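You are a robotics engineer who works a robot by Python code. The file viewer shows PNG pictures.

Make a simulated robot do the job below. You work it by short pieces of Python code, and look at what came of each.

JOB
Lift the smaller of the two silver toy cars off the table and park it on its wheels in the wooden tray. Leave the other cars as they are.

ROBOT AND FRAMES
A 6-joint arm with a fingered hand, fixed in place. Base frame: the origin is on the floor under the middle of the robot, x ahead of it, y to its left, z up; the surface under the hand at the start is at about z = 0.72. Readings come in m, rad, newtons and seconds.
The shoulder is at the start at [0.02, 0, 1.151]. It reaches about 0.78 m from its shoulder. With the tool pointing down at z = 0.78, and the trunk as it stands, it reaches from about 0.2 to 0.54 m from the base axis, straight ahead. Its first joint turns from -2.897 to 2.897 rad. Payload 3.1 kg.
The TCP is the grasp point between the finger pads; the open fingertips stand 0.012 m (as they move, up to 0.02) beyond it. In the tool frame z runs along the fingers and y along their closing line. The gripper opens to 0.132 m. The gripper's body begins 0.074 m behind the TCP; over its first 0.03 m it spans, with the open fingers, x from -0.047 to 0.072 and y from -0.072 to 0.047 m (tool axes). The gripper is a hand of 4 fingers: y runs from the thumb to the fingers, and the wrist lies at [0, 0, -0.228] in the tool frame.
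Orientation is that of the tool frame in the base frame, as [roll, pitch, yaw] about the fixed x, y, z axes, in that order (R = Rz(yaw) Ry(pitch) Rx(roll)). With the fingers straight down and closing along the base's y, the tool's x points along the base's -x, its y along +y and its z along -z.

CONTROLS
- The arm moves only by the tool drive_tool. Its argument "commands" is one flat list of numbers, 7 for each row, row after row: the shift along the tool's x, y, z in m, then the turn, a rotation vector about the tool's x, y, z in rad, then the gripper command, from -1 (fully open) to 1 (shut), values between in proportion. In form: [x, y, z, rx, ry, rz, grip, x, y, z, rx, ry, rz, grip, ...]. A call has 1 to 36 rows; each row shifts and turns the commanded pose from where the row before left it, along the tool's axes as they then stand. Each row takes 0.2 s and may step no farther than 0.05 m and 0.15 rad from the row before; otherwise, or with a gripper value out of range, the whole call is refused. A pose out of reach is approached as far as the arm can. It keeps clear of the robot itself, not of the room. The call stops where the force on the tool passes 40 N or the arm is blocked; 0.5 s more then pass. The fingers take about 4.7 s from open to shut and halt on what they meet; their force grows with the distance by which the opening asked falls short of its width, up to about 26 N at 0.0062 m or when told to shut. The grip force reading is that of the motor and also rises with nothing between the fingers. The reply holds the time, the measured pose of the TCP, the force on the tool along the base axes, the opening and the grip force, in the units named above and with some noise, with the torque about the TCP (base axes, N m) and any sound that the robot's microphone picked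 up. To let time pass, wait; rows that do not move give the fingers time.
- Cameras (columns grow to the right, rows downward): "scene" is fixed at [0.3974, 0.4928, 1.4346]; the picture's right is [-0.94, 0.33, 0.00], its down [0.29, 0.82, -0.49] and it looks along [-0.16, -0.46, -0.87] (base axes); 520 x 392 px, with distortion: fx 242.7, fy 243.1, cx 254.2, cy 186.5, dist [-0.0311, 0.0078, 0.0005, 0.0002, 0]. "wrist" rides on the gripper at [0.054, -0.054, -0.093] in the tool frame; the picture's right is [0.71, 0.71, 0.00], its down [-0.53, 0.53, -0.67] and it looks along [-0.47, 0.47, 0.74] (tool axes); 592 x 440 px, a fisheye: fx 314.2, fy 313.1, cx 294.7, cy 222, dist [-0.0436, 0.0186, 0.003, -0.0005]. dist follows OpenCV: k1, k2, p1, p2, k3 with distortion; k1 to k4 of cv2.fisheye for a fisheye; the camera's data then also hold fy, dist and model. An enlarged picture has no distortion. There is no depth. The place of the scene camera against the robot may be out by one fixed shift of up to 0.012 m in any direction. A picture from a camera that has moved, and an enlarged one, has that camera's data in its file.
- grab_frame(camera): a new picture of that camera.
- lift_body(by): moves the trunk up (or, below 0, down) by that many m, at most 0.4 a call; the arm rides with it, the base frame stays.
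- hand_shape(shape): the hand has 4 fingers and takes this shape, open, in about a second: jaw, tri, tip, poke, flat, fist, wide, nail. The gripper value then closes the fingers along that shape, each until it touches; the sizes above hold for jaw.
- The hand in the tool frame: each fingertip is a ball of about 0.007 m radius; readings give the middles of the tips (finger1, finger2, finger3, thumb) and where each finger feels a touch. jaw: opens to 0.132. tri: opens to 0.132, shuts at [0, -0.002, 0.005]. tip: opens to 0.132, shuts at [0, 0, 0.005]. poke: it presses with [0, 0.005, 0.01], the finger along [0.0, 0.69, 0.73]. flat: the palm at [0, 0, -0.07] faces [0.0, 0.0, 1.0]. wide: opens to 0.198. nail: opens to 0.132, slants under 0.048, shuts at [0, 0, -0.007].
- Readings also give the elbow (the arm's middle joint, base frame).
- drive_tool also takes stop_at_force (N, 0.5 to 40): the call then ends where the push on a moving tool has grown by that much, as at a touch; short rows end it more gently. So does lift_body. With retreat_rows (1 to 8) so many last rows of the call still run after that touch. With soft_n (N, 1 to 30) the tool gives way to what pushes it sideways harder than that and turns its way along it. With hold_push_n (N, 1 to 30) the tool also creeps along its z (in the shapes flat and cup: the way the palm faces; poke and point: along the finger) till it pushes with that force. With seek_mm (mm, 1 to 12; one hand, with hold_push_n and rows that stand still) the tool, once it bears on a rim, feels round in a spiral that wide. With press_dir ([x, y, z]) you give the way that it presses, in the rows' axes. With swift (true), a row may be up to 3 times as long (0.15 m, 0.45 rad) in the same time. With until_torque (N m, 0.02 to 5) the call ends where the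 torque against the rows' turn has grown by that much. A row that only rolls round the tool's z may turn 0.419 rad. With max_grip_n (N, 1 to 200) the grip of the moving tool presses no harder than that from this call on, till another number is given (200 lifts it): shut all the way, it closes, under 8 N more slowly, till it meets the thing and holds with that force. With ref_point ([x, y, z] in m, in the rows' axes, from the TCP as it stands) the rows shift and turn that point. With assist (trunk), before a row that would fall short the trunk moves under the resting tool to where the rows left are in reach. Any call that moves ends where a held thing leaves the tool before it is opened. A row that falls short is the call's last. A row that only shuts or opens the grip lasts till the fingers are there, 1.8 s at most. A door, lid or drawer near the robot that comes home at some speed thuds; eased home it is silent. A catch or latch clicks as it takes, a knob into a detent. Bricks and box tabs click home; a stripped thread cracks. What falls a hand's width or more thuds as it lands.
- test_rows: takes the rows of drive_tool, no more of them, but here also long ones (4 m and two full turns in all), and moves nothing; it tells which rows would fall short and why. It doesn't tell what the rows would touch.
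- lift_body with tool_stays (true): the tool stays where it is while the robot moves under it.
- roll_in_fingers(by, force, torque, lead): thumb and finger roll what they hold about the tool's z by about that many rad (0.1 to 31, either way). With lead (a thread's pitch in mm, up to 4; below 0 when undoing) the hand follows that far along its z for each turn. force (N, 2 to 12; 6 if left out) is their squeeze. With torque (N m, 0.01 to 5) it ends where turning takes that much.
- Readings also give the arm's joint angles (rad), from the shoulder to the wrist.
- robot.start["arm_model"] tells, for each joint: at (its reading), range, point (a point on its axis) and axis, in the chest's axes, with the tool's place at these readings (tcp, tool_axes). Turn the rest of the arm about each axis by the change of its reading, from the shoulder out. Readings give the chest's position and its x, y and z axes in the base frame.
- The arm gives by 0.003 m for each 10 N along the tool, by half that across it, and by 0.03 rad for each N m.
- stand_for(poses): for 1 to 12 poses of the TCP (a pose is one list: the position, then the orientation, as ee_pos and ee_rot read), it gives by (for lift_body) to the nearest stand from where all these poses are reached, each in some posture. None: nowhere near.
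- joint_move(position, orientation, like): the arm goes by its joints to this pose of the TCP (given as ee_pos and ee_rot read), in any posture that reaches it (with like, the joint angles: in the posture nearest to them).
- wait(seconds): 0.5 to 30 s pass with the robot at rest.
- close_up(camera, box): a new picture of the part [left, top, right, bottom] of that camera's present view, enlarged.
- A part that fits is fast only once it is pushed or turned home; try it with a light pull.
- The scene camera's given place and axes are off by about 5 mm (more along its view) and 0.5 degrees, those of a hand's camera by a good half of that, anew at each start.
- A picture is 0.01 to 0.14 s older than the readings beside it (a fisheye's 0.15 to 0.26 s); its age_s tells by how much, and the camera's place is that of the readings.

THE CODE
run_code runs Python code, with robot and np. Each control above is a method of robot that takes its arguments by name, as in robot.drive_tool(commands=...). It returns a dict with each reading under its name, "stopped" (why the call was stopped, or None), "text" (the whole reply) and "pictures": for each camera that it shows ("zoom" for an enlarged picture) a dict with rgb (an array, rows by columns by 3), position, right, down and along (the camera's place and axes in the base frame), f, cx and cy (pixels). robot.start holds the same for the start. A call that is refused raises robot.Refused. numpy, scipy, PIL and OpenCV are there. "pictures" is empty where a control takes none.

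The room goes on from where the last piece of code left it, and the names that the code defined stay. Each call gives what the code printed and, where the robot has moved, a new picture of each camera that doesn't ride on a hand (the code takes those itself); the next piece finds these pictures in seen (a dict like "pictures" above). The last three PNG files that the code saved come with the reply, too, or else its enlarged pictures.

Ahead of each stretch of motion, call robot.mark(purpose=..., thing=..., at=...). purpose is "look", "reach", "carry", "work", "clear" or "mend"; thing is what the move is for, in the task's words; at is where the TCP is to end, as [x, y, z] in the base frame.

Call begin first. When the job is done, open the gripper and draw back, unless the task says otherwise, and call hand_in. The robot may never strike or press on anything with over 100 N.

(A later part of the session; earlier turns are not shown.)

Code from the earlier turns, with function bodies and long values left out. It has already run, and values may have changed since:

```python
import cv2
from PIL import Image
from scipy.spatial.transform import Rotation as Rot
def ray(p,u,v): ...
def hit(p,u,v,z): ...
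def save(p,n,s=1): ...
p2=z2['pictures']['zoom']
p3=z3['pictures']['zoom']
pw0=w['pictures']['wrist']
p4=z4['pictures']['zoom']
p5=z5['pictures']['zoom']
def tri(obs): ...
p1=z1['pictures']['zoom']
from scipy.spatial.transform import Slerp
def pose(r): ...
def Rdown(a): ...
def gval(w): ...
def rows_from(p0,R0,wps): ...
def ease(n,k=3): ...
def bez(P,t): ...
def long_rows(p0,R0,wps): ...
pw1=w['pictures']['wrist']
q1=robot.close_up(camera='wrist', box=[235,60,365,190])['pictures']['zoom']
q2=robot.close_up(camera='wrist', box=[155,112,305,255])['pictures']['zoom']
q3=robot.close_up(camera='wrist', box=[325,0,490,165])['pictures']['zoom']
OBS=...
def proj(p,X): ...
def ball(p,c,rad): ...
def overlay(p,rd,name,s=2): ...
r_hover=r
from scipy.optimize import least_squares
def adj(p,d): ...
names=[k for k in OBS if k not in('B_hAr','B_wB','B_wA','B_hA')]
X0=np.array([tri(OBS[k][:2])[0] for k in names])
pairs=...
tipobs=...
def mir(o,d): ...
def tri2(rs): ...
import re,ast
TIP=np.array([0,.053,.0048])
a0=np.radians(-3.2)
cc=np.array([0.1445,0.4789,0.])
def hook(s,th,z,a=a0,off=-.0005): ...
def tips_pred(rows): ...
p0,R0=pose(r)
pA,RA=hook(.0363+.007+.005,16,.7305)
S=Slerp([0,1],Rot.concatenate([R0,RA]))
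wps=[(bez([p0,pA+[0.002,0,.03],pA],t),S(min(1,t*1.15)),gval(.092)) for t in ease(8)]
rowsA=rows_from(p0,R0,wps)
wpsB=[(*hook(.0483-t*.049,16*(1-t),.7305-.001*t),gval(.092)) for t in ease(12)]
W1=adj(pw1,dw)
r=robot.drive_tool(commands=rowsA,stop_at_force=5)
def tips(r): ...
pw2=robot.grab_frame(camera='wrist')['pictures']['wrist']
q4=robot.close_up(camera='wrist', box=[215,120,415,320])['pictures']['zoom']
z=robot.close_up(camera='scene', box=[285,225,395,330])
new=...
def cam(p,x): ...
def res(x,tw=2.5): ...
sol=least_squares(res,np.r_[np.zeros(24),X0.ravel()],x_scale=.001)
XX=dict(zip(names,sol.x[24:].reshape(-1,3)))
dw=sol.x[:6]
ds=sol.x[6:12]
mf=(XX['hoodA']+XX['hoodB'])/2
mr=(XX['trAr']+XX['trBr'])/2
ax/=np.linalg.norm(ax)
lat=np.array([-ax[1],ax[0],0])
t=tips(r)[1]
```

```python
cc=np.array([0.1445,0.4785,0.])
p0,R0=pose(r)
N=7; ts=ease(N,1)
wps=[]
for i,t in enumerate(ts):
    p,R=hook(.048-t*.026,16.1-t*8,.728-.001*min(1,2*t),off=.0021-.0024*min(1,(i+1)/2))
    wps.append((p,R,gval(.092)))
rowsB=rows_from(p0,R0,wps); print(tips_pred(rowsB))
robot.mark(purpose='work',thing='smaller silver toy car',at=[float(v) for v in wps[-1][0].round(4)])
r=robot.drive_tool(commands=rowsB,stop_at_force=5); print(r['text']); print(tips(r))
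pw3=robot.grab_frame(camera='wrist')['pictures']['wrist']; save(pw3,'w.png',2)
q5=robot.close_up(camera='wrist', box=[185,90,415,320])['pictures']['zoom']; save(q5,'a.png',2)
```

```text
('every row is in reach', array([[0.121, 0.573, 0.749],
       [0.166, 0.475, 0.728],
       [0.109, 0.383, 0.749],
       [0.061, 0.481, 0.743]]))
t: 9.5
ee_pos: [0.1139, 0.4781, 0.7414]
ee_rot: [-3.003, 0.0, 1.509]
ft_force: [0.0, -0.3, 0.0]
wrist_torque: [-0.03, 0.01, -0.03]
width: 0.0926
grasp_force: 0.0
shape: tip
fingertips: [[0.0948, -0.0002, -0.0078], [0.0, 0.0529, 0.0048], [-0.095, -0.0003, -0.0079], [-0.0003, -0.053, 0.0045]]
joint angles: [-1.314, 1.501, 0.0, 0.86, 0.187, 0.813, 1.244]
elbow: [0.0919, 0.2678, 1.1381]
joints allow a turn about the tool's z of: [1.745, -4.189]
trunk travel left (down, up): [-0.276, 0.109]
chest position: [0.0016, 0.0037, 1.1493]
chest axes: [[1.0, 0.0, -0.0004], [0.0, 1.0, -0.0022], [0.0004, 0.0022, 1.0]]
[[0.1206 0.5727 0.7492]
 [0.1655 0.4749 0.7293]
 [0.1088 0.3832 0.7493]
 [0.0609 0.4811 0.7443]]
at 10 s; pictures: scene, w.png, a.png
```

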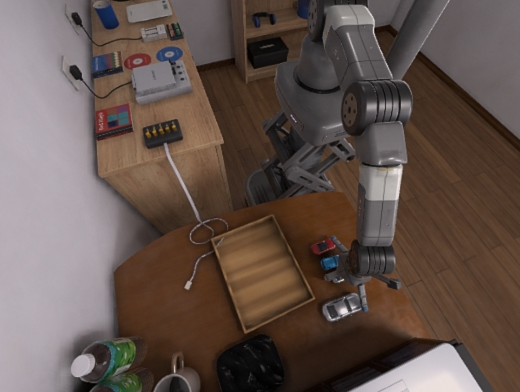

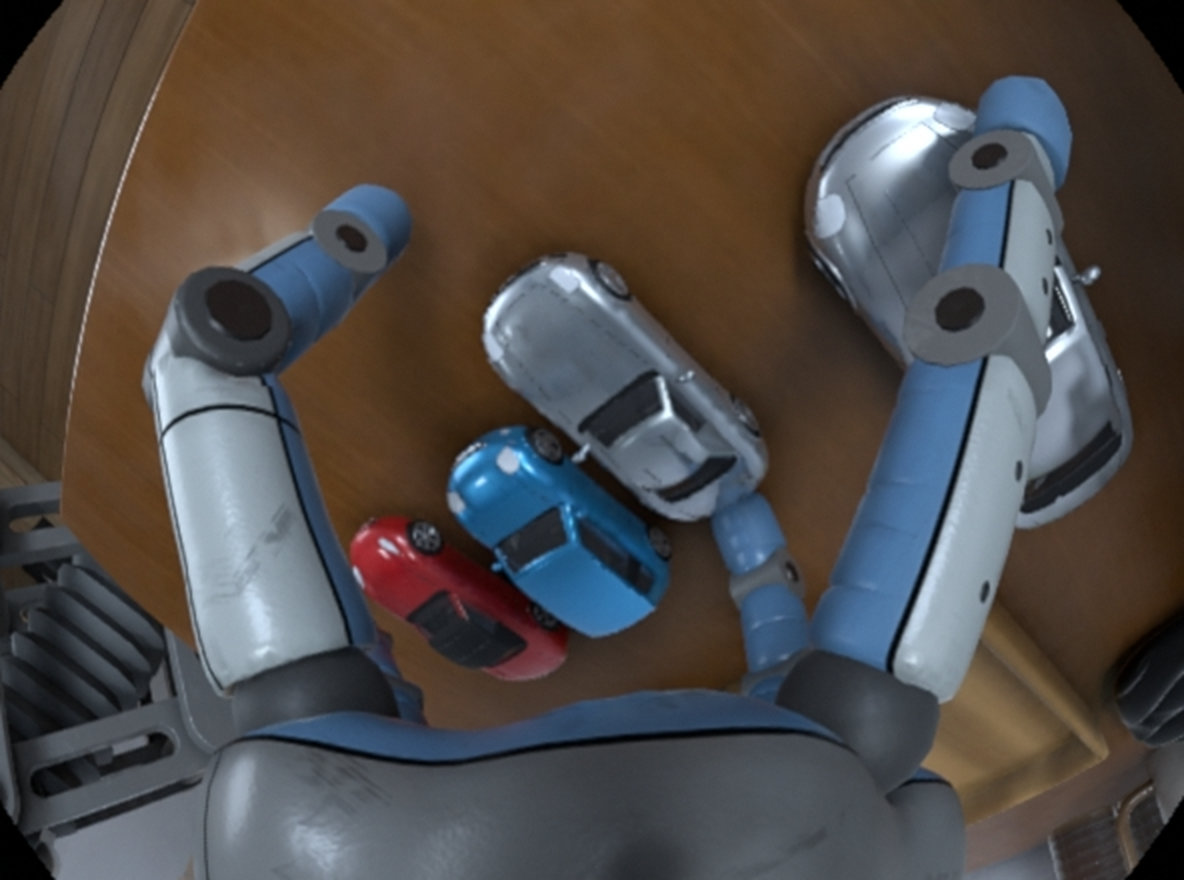

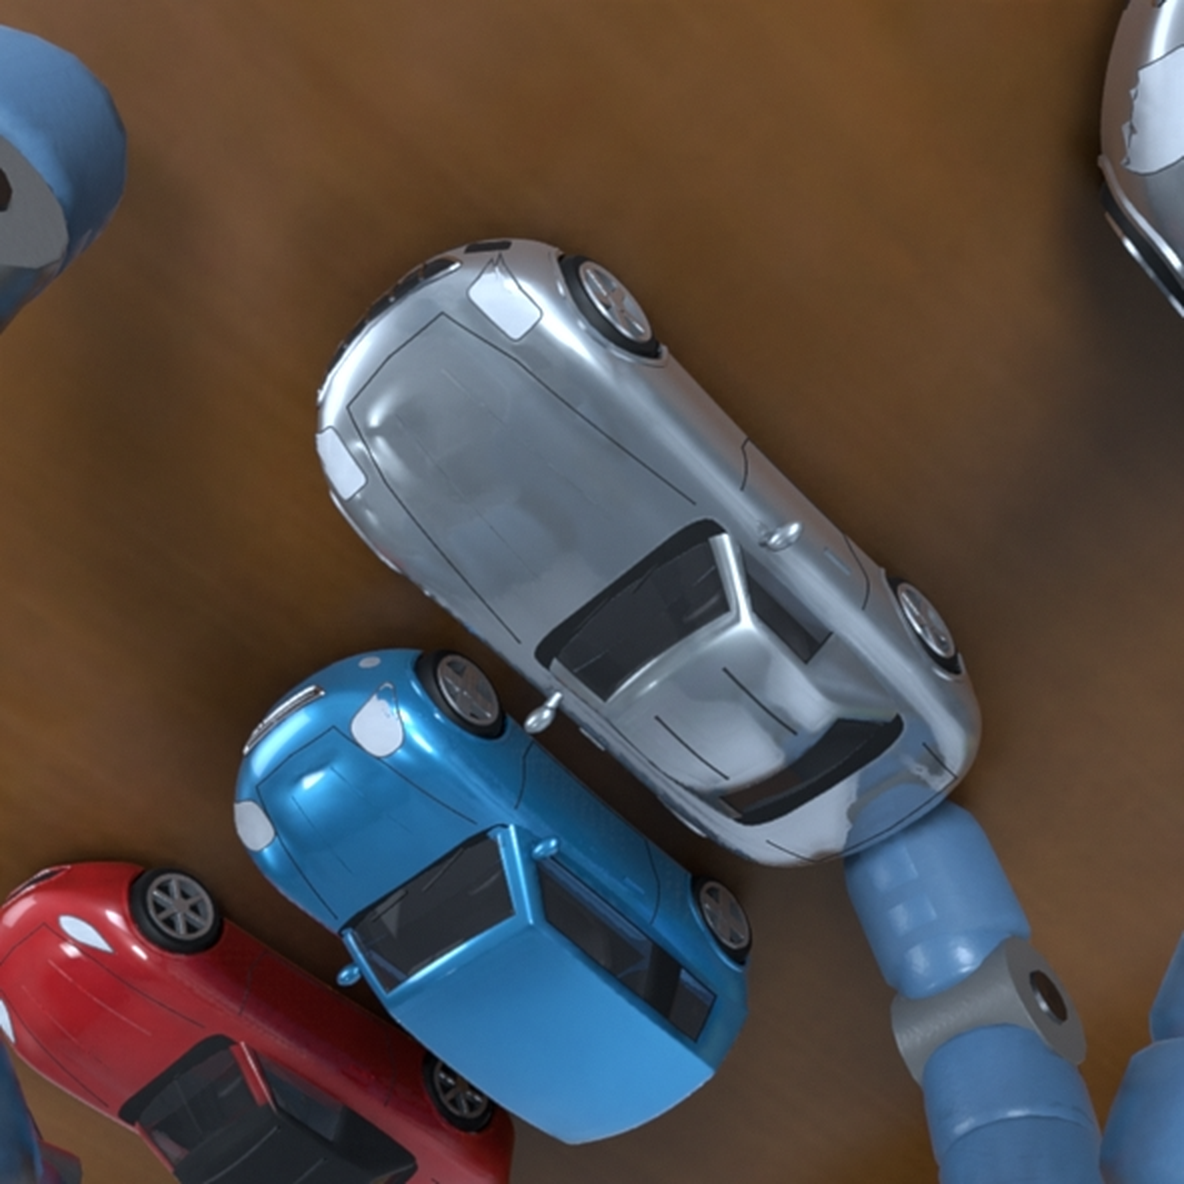

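```python
c_ref=np.array([0.1445,0.4785,0.])
def fitcar(p,obs,full=False):
    P=adj(p,dw)
    def f(x):
        R=Rot.from_rotvec([x[4],x[5],x[3]] if full else [0,0,x[3]]); c=c_ref+[0,0,.725]
        return np.concatenate([proj(P,c+x[:3]+R.apply(XX[k]-c))[0]-[(u+.5)/2-.5,(v+.5)/2-.5] for k,(u,v) in obs.items()])
    s=least_squares(f,np.zeros(6 if full else 4),x_scale=.01); return s.x,np.sqrt(np.mean(s.fun**2))
x,e=fitcar(q5,{'hoodA':(347,407),'hoodB':(443,312),'hoodAr':(520,642),'hoodBr':(696,504),'r1f':(655,716),'r1r':(728,779),'r2f':(724,668),'r2r':(796,734),'mirA':(540,719),'mirB':(783,536)})
print(x.round(4),e,np.degrees(x[3])); ccar=c_ref+[x[0],x[1],0]; acar=a0+x[3]
t=tips(r)[1]-ccar; print(t@[np.cos(acar),np.sin(acar),0],t@[-np.sin(acar),np.cos(acar),0],t[2])
for k,uv in {'b_hA':(257,786),'b_hB':(334,727),'b_mA':(349,976),'b_mB':(545,849)}.items(): print(k,(hit(adj(q5,dw),uv[0]/2,uv[1]/2,XX[k][2])-XX[k]).round(4))
```

```text
[-0.0219  0.0002  0.0025 -0.0005] 0.37306309172434055 -0.026781839113985767
0.0430906995440624 -0.001406811113421567 0.7293
b_hA [-0.0012 -0.003   0.    ]
b_hB [-0.0012 -0.0028  0.    ]
b_mA [-0.0005 -0.0037  0.    ]
b_mB [-0.0006 -0.0029  0.    ]
at 10 s; pictures: none, as the robot has not moved
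```

```python
p0,R0=pose(r); cc=ccar.copy()
pE,RE=hook(.0431-.019,0,.7283,off=0.0)
S=Slerp([0,1],Rot.concatenate([R0,RE])); t0=p0+R0.apply(TIP); t1=pE+RE.apply(TIP)
wps=[(t0+(t1-t0)*t-S(t).apply(TIP),S(t),gval(.092)) for t in ease(6,1)]
rowsC=rows_from(p0,R0,wps); print(tips_pred(rowsC),pE)
robot.mark(purpose='work',thing='smaller silver toy car',at=[float(v) for v in pE.round(4)])
r=robot.drive_tool(commands=rowsC,stop_at_force=4); print(r['text']); print(tips(r))
pw4=robot.grab_frame(camera='wrist')['pictures']['wrist']; save(pw4,'w.png',2)
q6=robot.close_up(camera='wrist', box=[185,90,415,320])['pictures']['zoom']; save(q6,'a.png',2)
```

```text
('every row is in reach', array([[0.099, 0.575, 0.74 ],
       [0.147, 0.477, 0.727],
       [0.089, 0.385, 0.741],
       [0.041, 0.483, 0.728]])) [0.09370161 0.48033879 0.7331    ]
t: 11.1
ee_pos: [0.0931, 0.4795, 0.7332]
ee_rot: [3.139, 0.001, 1.517]
ft_force: [0.4, 0.2, -1.3]
wrist_torque: [0.04, 0.01, 0.0]
width: 0.0927
grasp_force: 0.0
shape: tip
fingertips: [[0.0948, -0.0002, -0.0078], [0.0, 0.0529, 0.0048], [-0.095, -0.0003, -0.0079], [-0.0003, -0.053, 0.0045]]
joint angles: [-1.419, 1.494, 0.0, 0.906, -0.002, 0.742, 1.473]
elbow: [0.0637, 0.2706, 1.1415]
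joints allow a turn about the tool's z of: [1.396, -4.363]
trunk travel left (down, up): [-0.276, 0.109]
chest position: [0.0014, 0.0037, 1.1493]
chest axes: [[1.0, 0.0, -0.0002], [0.0, 1.0, -0.0022], [0.0002, 0.0022, 1.0]]
[[0.098  0.5742 0.7409]
 [0.1459 0.4767 0.7285]
 [0.0877 0.3847 0.7412]
 [0.0402 0.482  0.7286]]
at 11 s; pictures: scene, w.png, a.png
```

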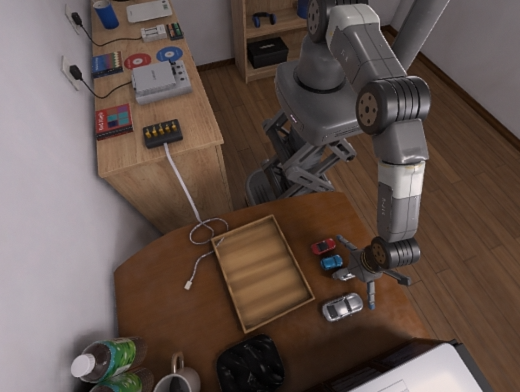

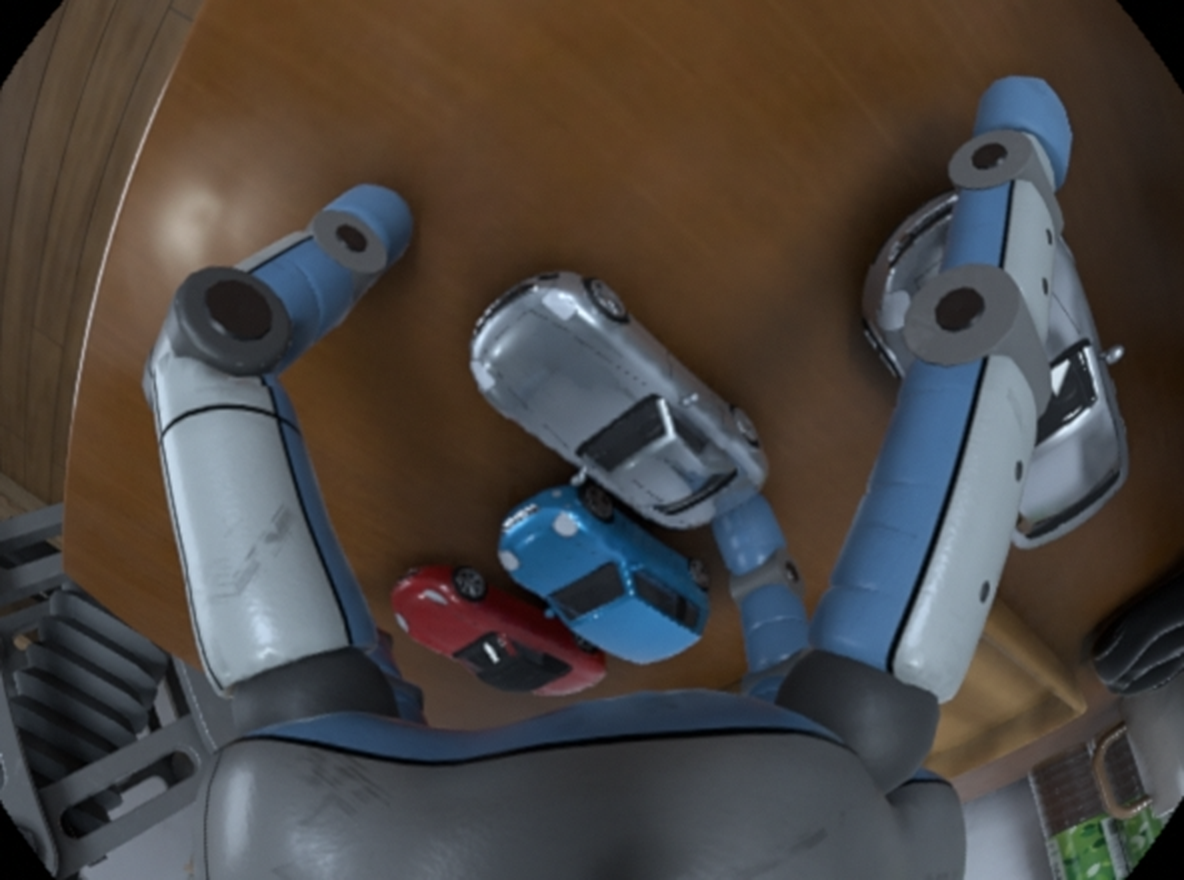

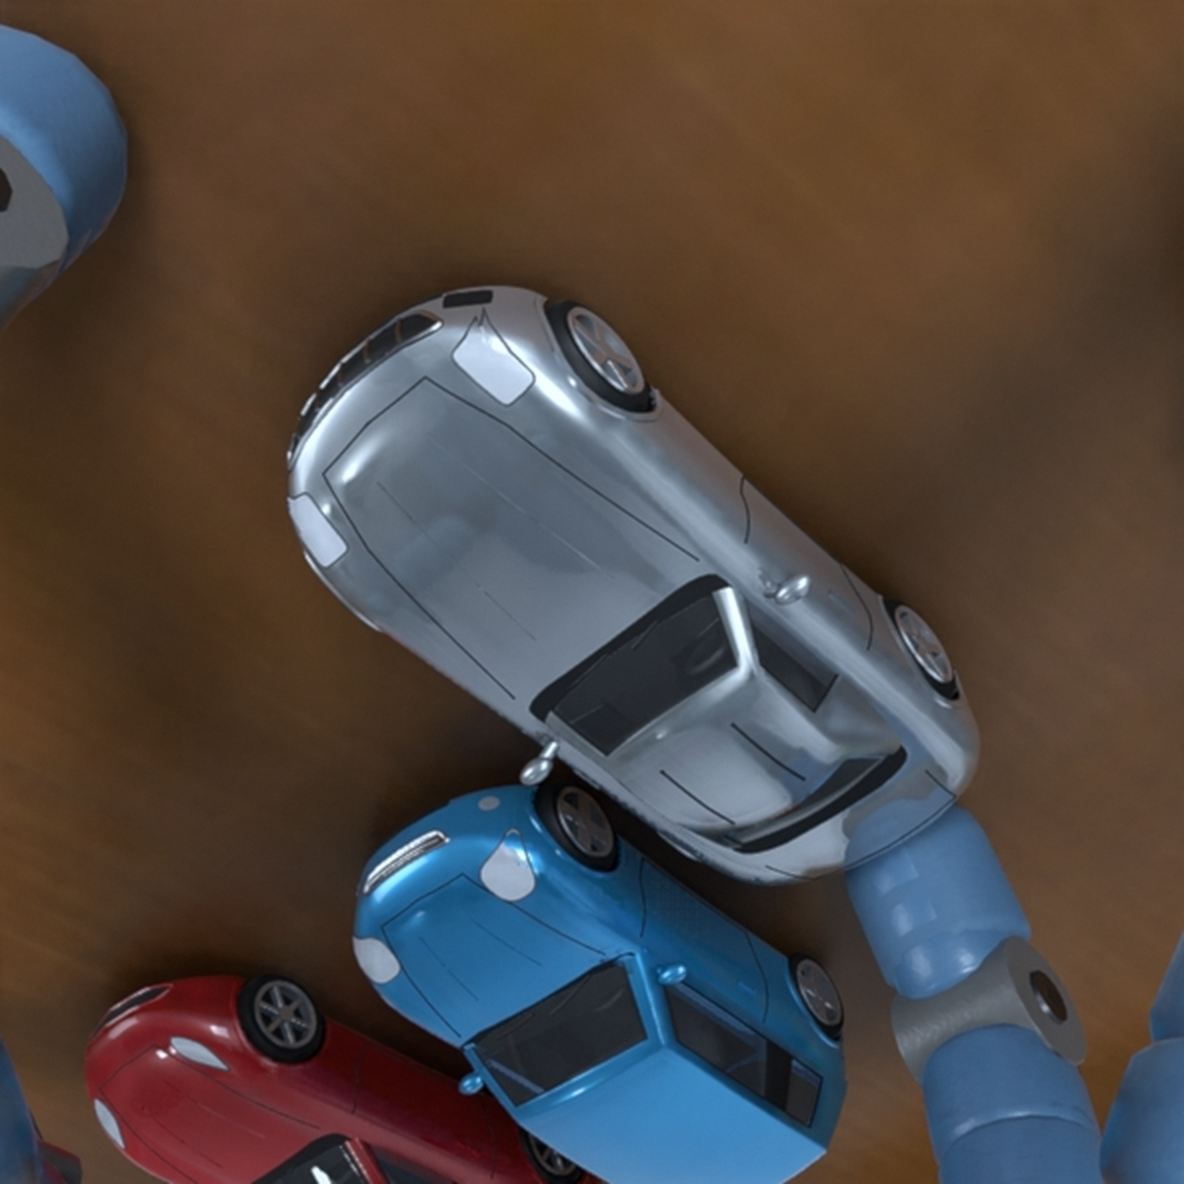

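```python
obs6={'hoodA':(323,474),'hoodB':(427,377),'hoodAr':(515,698),'hoodBr':(699,560),'r1f':(662,770),'r1r':(735,824),'r2f':(733,723),'r2r':(804,780),'mirA':(536,771),'mirB':(792,589)}
x,e=fitcar(q6,obs6)
print(x.round(4),e,np.degrees(x[3])); ccar=c_ref+[x[0],x[1],0]; acar=a0+x[3]
for i in(1,3):
    t=tips(r)[i]-ccar; print(t@[np.cos(acar),np.sin(acar),0],t@[-np.sin(acar),np.cos(acar),0],t[2]-(.7177+x[2]))
print(tips_pred([0,0,0,0,0,0,gval(.092)]))
S2=adj(p2,ds)
TR=np.array([hit(S2,u,v,.742) for u,v in[(211,40),(50,103),(138,356),(324,263)]]); print(TR.round(4),TR.mean(0))
print(tri([(adj(p1,ds),324,542),(adj(pw2,dw),1107,798),(adj(p4,dw),522,978)]))
```

```text
[-0.0398  0.0033  0.0035 -0.0039] 0.3854061624403531 -0.2254413607022008
0.04146326383154588 -0.002585643713789921 0.007271198041670646
-0.06436456505468964 -0.0036106477262960513 0.007371198041670635
('every row is in reach', array([[0.099, 0.575, 0.74 ],
       [0.147, 0.477, 0.727],
       [0.089, 0.385, 0.741],
       [0.041, 0.483, 0.728]]))
[[0.247  0.2515 0.742 ]
 [0.4413 0.2597 0.742 ]
 [0.4274 0.5179 0.742 ]
 [0.2312 0.5065 0.742 ]] [0.33672379 0.38390143 0.742     ]
(array([0.23409923, 0.51122442, 0.78029699]), [np.float64(0.009094997597403797), np.float64(0.0337940534851839), np.float64(0.03312051521388235)])
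at 11 s; pictures: scene
```

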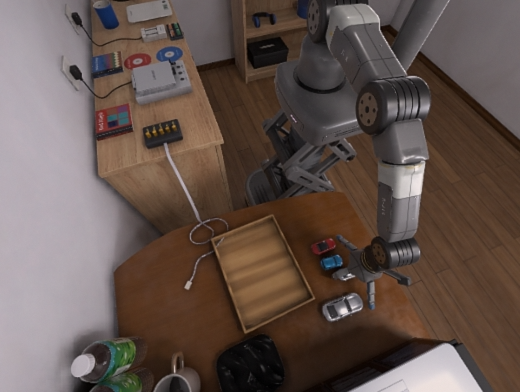

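```python
P,R=pose(r)
for p in (pw4,q6): print(R.inv().apply(p['position']-P).round(4), R.inv().apply(p['along']).round(4))
for p,rd in ((pw0,robot.start),(pw1,r_hover),(q1,r_hover)):
    P_,R_=pose(rd); print(R_.inv().apply(p['position']-P_).round(4), R_.inv().apply(p['along']).round(4))
g=robot.close_up(camera='wrist', box=[140,70,420,320]); q7=g['pictures']['zoom']; print(g['text'],R.inv().apply(q7['position']-P).round(4))
Q=adj(q7,dw)
im=cv2.resize(np.asarray(q7['rgb']).astype('uint8'),None,fx=2,fy=2,interpolation=cv2.INTER_CUBIC)
T=tips(r)
for t in T[[1,3]]: cv2.polylines(im,[np.round((ball(Q,t,.007)+.5)*2-.5).astype(np.int32)],True,(255,255,0),1)
cv2.polylines(im,[np.round((proj(Q,T[[1,3]])+.5)*2-.5).astype(np.int32)],False,(255,255,0),1)
Image.fromarray(im).save('a.png')
print(fitcar(q6,obs6,True))
```

```text
[ 0.0548 -0.0535 -0.094 ] [-0.4718  0.4713  0.7453]
[ 0.0548 -0.0535 -0.094 ] [-0.4718  0.4713  0.7453]
[ 0.0536 -0.0554 -0.0927] [-0.4729  0.4718  0.7441]
[ 0.0549 -0.0543 -0.0914] [-0.4733  0.4737  0.7427]
[ 0.0549 -0.0543 -0.0914] [-0.4733  0.4737  0.7427]
1.75 times; it has an f, cx and cy of its own [ 0.0548 -0.0535 -0.094 ]
(array([-0.03969412,  0.00318572,  0.00342146, -0.00056661, -0.00014948,
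       -0.00854832]), np.float64(0.345075689274537))
at 11 s; pictures: a.png
```

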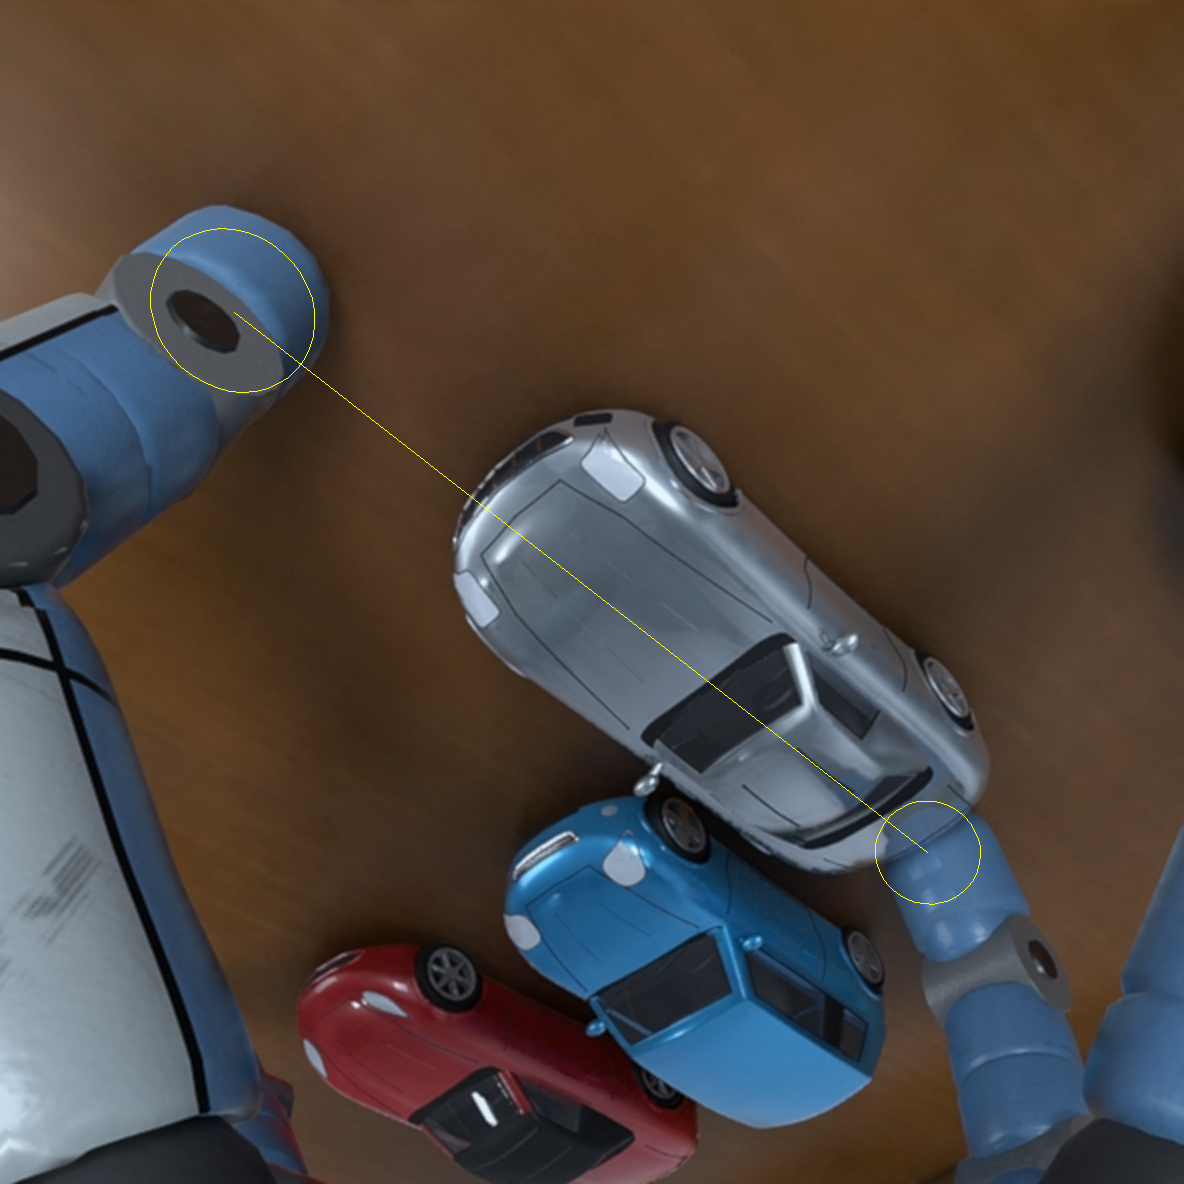

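```python
robot.mark(purpose='reach',thing='smaller silver toy car',at=[0.0933,0.4817,0.733])
r=robot.drive_tool(commands=[.0022,0.001,0,0,0,0,gval(.088), 0,0,0,0,0,0,1, 0,0,0,0,0,0,1],max_grip_n=7); print(r['text']); print(tips(r))
q8=robot.close_up(camera='wrist', box=[185,90,415,320])['pictures']['zoom']; save(q8,'a.png',2)
```

```text
t: 13.1
ee_pos: [0.0943, 0.4809, 0.7331]
ee_rot: [3.141, 0.001, 1.517]
ft_force: [-0.6, -0.2, 0.9]
mean force: [-0.15, 0.07, -0.09]
wrist_torque: [0.02, 0.01, 0.0]
width: 0.0675
grasp_force: 6.6
shape: tip
fingertips: [[0.0858, 0.0003, -0.002], [-0.0005, 0.0389, 0.0046], [-0.0846, 0.0005, -0.0008], [0.0005, -0.0424, 0.005]]
touch: [-, [-0.0002, 0.0338, 0.0041], -, [0.0003, -0.0375, 0.0058]]
joint angles: [-1.415, 1.501, 0.0, 0.887, 0.0, 0.752, 1.47]
elbow: [0.0619, 0.2739, 1.1354]
joints allow a turn about the tool's z of: [1.396, -4.363]
trunk travel left (down, up): [-0.276, 0.109]
chest position: [0.0015, 0.0036, 1.1493]
chest axes: [[1.0, 0.0, -0.0003], [0.0, 1.0, -0.0022], [0.0003, 0.0022, 1.0]]
[[0.0992 0.5666 0.735 ]
 [0.1331 0.4783 0.7285]
 [0.0902 0.3964 0.734 ]
 [0.052  0.4837 0.7281]]
at 13 s; pictures: scene, a.png
```

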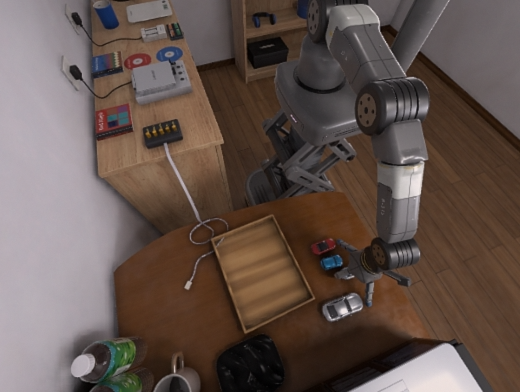

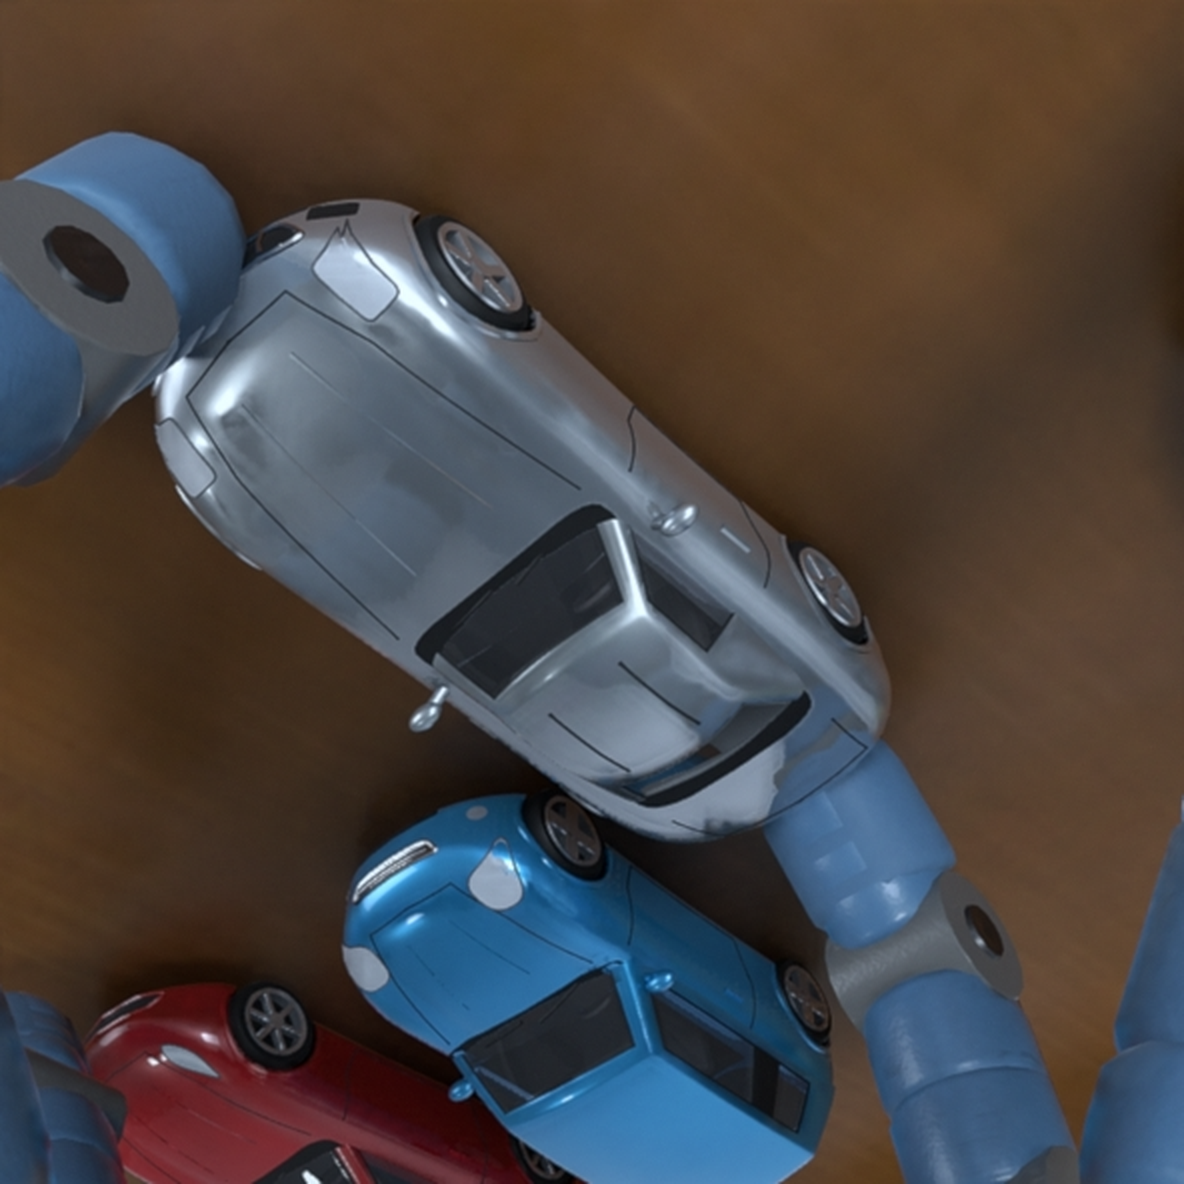

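```python
r_grip=r
p0,R0=pose(r); RT=Rdown(np.radians(2.8)); pT=np.array([0.326,0.383,0.757])
ctrl=[p0,p0+[-.002,0,.07],p0+[0,0,.085],[0.2,0.44,.81],[pT[0],pT[1],.81],[pT[0],pT[1],.80],pT]
u=np.linspace(0,1,400); pts=np.array([bez(ctrl,t) for t in u]); L=np.r_[0,np.cumsum(np.linalg.norm(np.diff(pts,axis=0),axis=1))]
S=Slerp([0,1],Rot.concatenate([R0,RT]))
wps=[]
for s in ease(22,7):
    t=np.interp(s*L[-1],L,u); wps.append((bez(ctrl,t),S(float(np.clip((s-.15)/.7,0,1))),1))
print(np.array([w[0] for w in wps]).round(3))
rowsD=rows_from(p0,R0,wps); tp=tips_pred(rowsD); print(tp)
assert tp[0].startswith('every')
robot.mark(purpose='carry',thing='smaller silver toy car',at=[0.326,0.383,0.738])
r=robot.drive_tool(commands=rowsD); print(r['text']); print(tips(r))
pw5=robot.grab_frame(camera='wrist')['pictures']['wrist']; save(pw5,'w.png',2)
q9=robot.close_up(camera='wrist', box=[185,90,415,320])['pictures']['zoom']; save(q9,'a.png',2)
z=robot.close_up(camera='scene', box=[195,200,385,345]); save(z['pictures']['zoom'],'b.png',2)
```

```text
[[0.094 0.481 0.736]
 [0.094 0.481 0.741]
 [0.094 0.481 0.75 ]
 [0.095 0.481 0.761]
 [0.097 0.48  0.774]
 [0.105 0.476 0.788]
 [0.12  0.47  0.798]
 [0.14  0.462 0.804]
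 [0.16  0.454 0.807]
 [0.18  0.446 0.808]
 [0.2   0.437 0.808]
 [0.22  0.429 0.808]
 [0.241 0.42  0.807]
 [0.261 0.412 0.805]
 [0.281 0.403 0.802]
 [0.298 0.395 0.798]
 [0.312 0.389 0.792]
 [0.321 0.385 0.783]
 [0.325 0.383 0.773]
 [0.326 0.383 0.765]
 [0.326 0.383 0.76 ]
 [0.326 0.383 0.757]]
('every row is in reach', array([[0.323, 0.468, 0.756],
       [0.365, 0.386, 0.751],
       [0.331, 0.3  , 0.756],
       [0.285, 0.382, 0.751]]))
t: 17.9
ee_pos: [0.3264, 0.3829, 0.7547]
ee_rot: [-3.14, -0.003, 1.62]
ft_force: [0.0, 0.1, 0.8]
wrist_torque: [0.0, -0.01, -0.03]
width: 0.0671
grasp_force: 7.0
shape: tip
fingertips: [[0.0838, -0.0001, 0.001], [-0.0005, 0.0389, 0.0046], [-0.0836, 0.0, 0.001], [0.0005, -0.0424, 0.005]]
touch: [-, [0.0001, 0.0338, 0.0041], -, [0.0006, -0.0379, 0.0056]]
joint angles: [-0.895, 1.433, 0.0, 0.941, 0.003, 0.764, 0.843]
elbow: [0.1945, 0.2168, 1.1563]
joints allow a turn about the tool's z of: [2.094, -3.84]
trunk travel left (down, up): [-0.276, 0.109]
chest position: [0.0023, 0.0034, 1.1493]
chest axes: [[1.0, 0.0, -0.0011], [0.0, 1.0, -0.002], [0.0011, 0.002, 1.0]]
[[0.3222 0.4666 0.754 ]
 [0.3653 0.3843 0.75  ]
 [0.3305 0.2994 0.7534]
 [0.284  0.3813 0.7498]]
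at 18 s; pictures: scene, w.png, a.png, b.png
```

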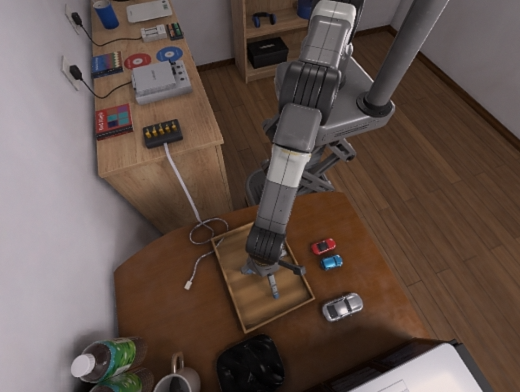

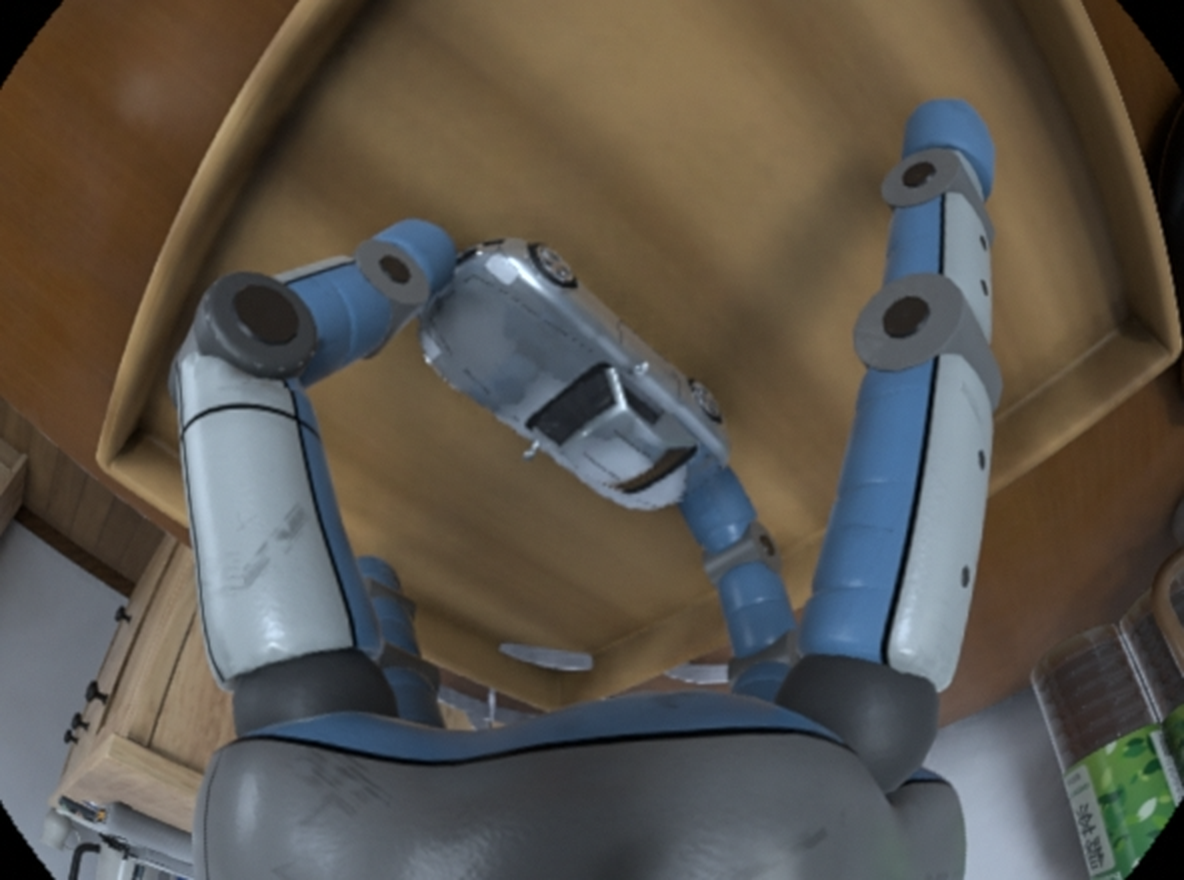

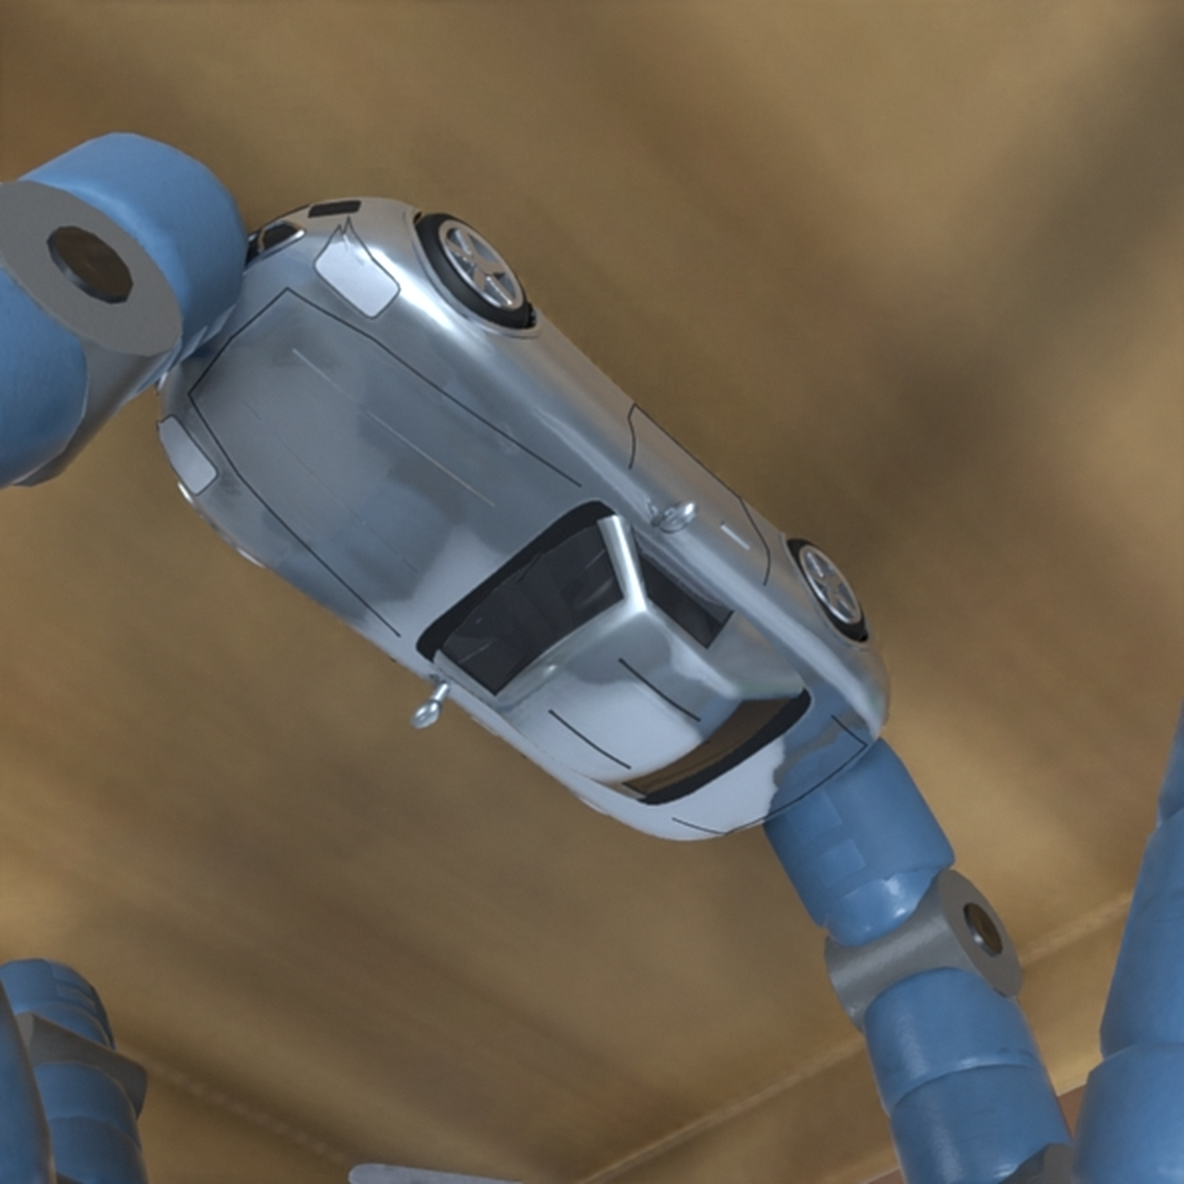

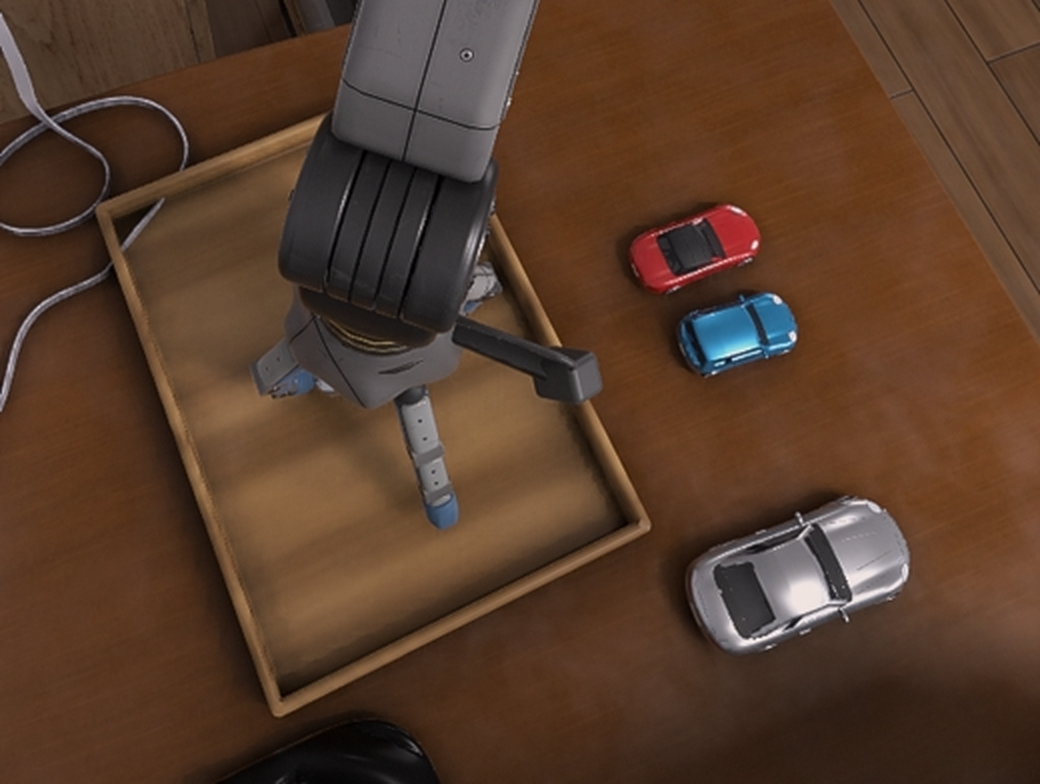

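```python
rowsE=sum([[0,0,d,0,0,0,1] for d in [.005,.004,.003,.002,.002,.002,.002,.002,.002]],[])
tp=tips_pred(rowsE); print(tp); assert tp[0].startswith('every')
robot.mark(purpose='carry',thing='smaller silver toy car',at=[0.326,0.383,0.737])
r=robot.drive_tool(commands=rowsE,stop_at_force=2.5); print(r['text']); print(r['stopped'],tips(r))
q10=robot.close_up(camera='wrist', box=[185,90,415,320])['pictures']['zoom']; save(q10,'a.png',2)
```

```text
('every row is in reach', array([[0.322, 0.468, 0.731],
       [0.365, 0.386, 0.727],
       [0.331, 0.3  , 0.731],
       [0.285, 0.382, 0.727]]))
t: 19.6
ee_pos: [0.3277, 0.385, 0.7403]
ee_rot: [3.14, -0.003, 1.619]
ft_force: [0.6, 0.1, 1.5]
wrist_torque: [0.05, -0.05, 0.03]
width: 0.0671
grasp_force: 7.3
shape: tip
fingertips: [[0.0838, -0.0001, 0.001], [0.0, 0.0374, 0.0051], [-0.0836, 0.0, 0.001], [0.0005, -0.0424, 0.005]]
touch: [-, [0.0003, 0.0357, 0.0067], -, [-0.0002, -0.0375, 0.0066]]
joint angles: [-0.897, 1.489, 0.0, 0.88, 0.002, 0.768, 0.846]
elbow: [0.1917, 0.2182, 1.1419]
joints allow a turn about the tool's z of: [2.094, -3.84]
trunk travel left (down, up): [-0.276, 0.109]
chest position: [0.0022, 0.0033, 1.1493]
chest axes: [[1.0, 0.0, -0.001], [0.0, 1.0, -0.0019], [0.001, 0.0019, 1.0]]
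stopped in row 6: the force on the tool changed by as much as was asked; the commanded pose now lies on the row's line, as far along as the tool got
stopped in row 6: the force on the tool changed by as much as was asked; the commanded pose now lies on the row's line, as far along as the tool got [[0.3236 0.4687 0.7396]
 [0.3651 0.3868 0.7353]
 [0.3317 0.3015 0.739 ]
 [0.2853 0.3835 0.7352]]
at 20 s; pictures: scene, a.png
```

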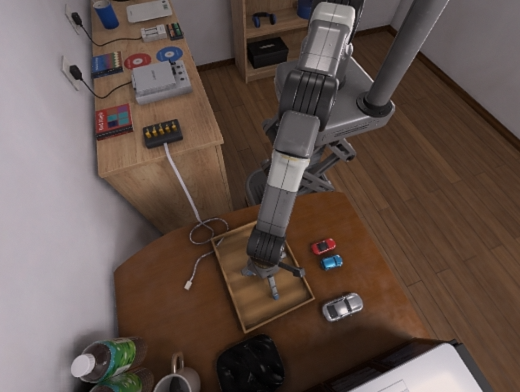

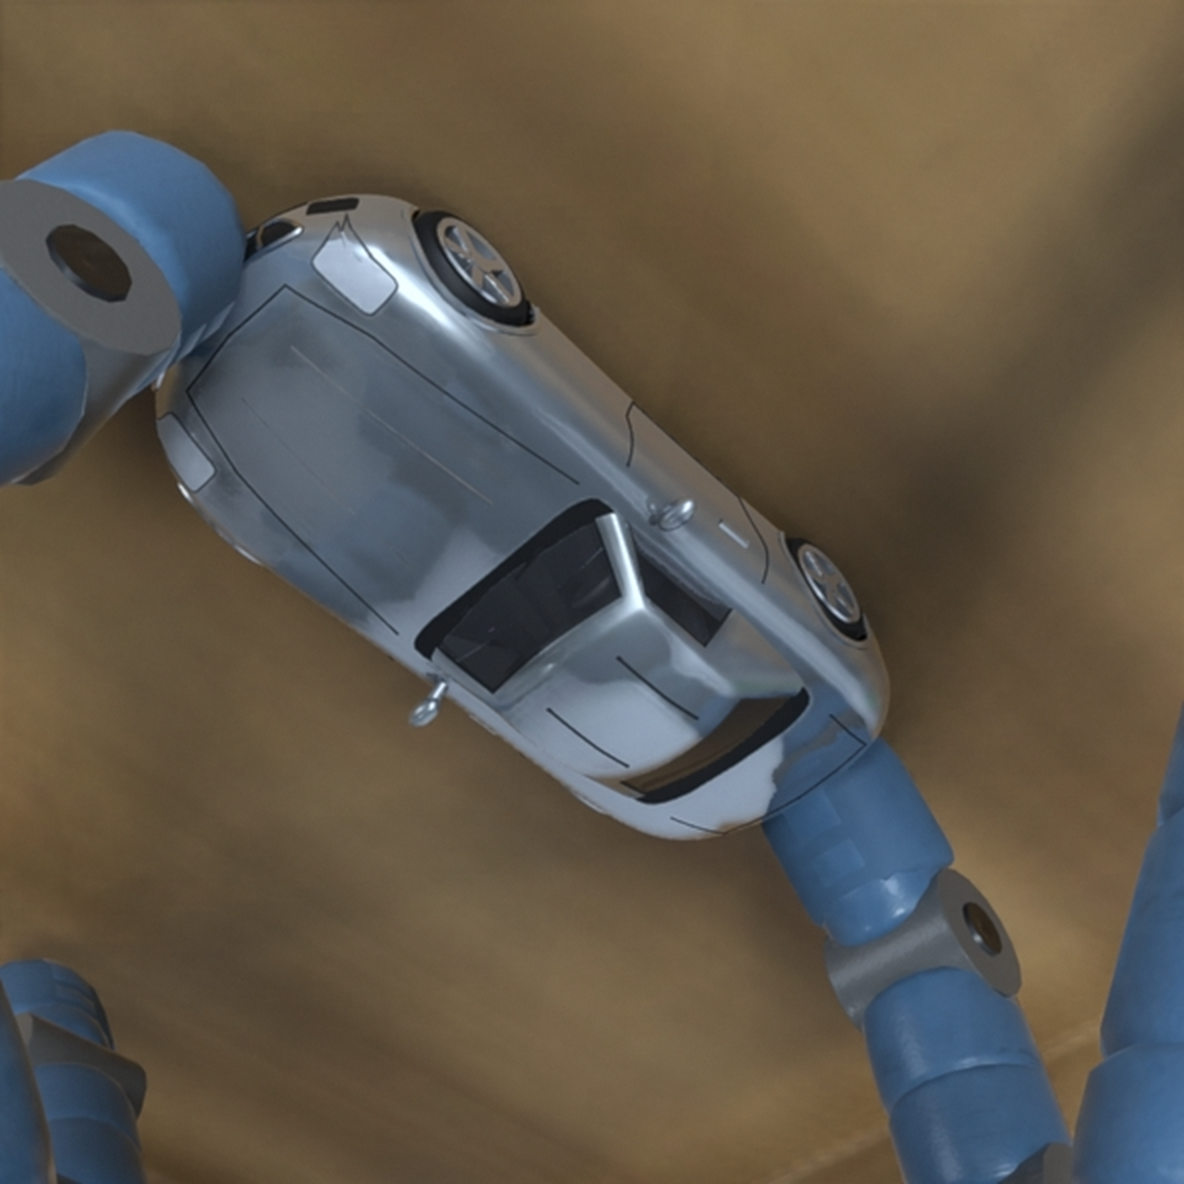

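```python
p0,R0=pose(r); g=gval(.095); pF=np.array([0.29,0.345,0.87])
wps=[(p0,R0,g)]+[(bez([p0,p0+[0,0,.045],p0+[0,0,.09],pF],t),R0,g) for t in ease(10,4)]
rowsF=rows_from(p0,R0,wps); rowsF[:6]=[0]*6
tp=tips_pred(rowsF); print(tp); assert tp[0].startswith('every')
robot.mark(purpose='clear',thing='smaller silver toy car',at=[float(v) for v in pF])
r=robot.drive_tool(commands=rowsF); print(r['text'])
pw6=robot.grab_frame(camera='wrist')['pictures']['wrist']; save(pw6,'w.png',2)
pe=robot.close_up(camera='scene', box=[195,200,385,345])['pictures']['zoom']; save(pe,'b.png',2)
Image.fromarray(((pe['rgb'].astype(float)+p2['rgb'])/2).astype('uint8')).resize((1040,784),Image.LANCZOS).save('c.png')
```

```text
('every row is in reach', array([[0.285, 0.428, 0.871],
       [0.327, 0.346, 0.867],
       [0.293, 0.26 , 0.871],
       [0.247, 0.342, 0.867]]))
t: 23.1
ee_pos: [0.2902, 0.3453, 0.8719]
ee_rot: [-3.141, -0.003, 1.619]
ft_force: [0.1, 0.5, 0.0]
wrist_torque: [-0.01, -0.03, -0.01]
width: 0.0959
grasp_force: 0.0
shape: tip
fingertips: [[0.0918, 0.0001, -0.0055], [-0.0006, 0.0537, 0.0052], [-0.0918, 0.0002, -0.0061], [0.0, -0.0556, 0.0051]]
joint angles: [-0.904, 0.922, 0.0, 1.541, 0.003, 0.674, 0.853]
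elbow: [0.1679, 0.1883, 1.2907]
joints allow a turn about the tool's z of: [2.094, -3.84]
trunk travel left (down, up): [-0.276, 0.109]
chest position: [0.0021, 0.0031, 1.1493]
chest axes: [[1.0, 0.0, -0.0009], [0.0, 1.0, -0.0018], [0.0009, 0.0018, 1.0]]
at 23 s; pictures: scene, w.png, b.png, c.png
```

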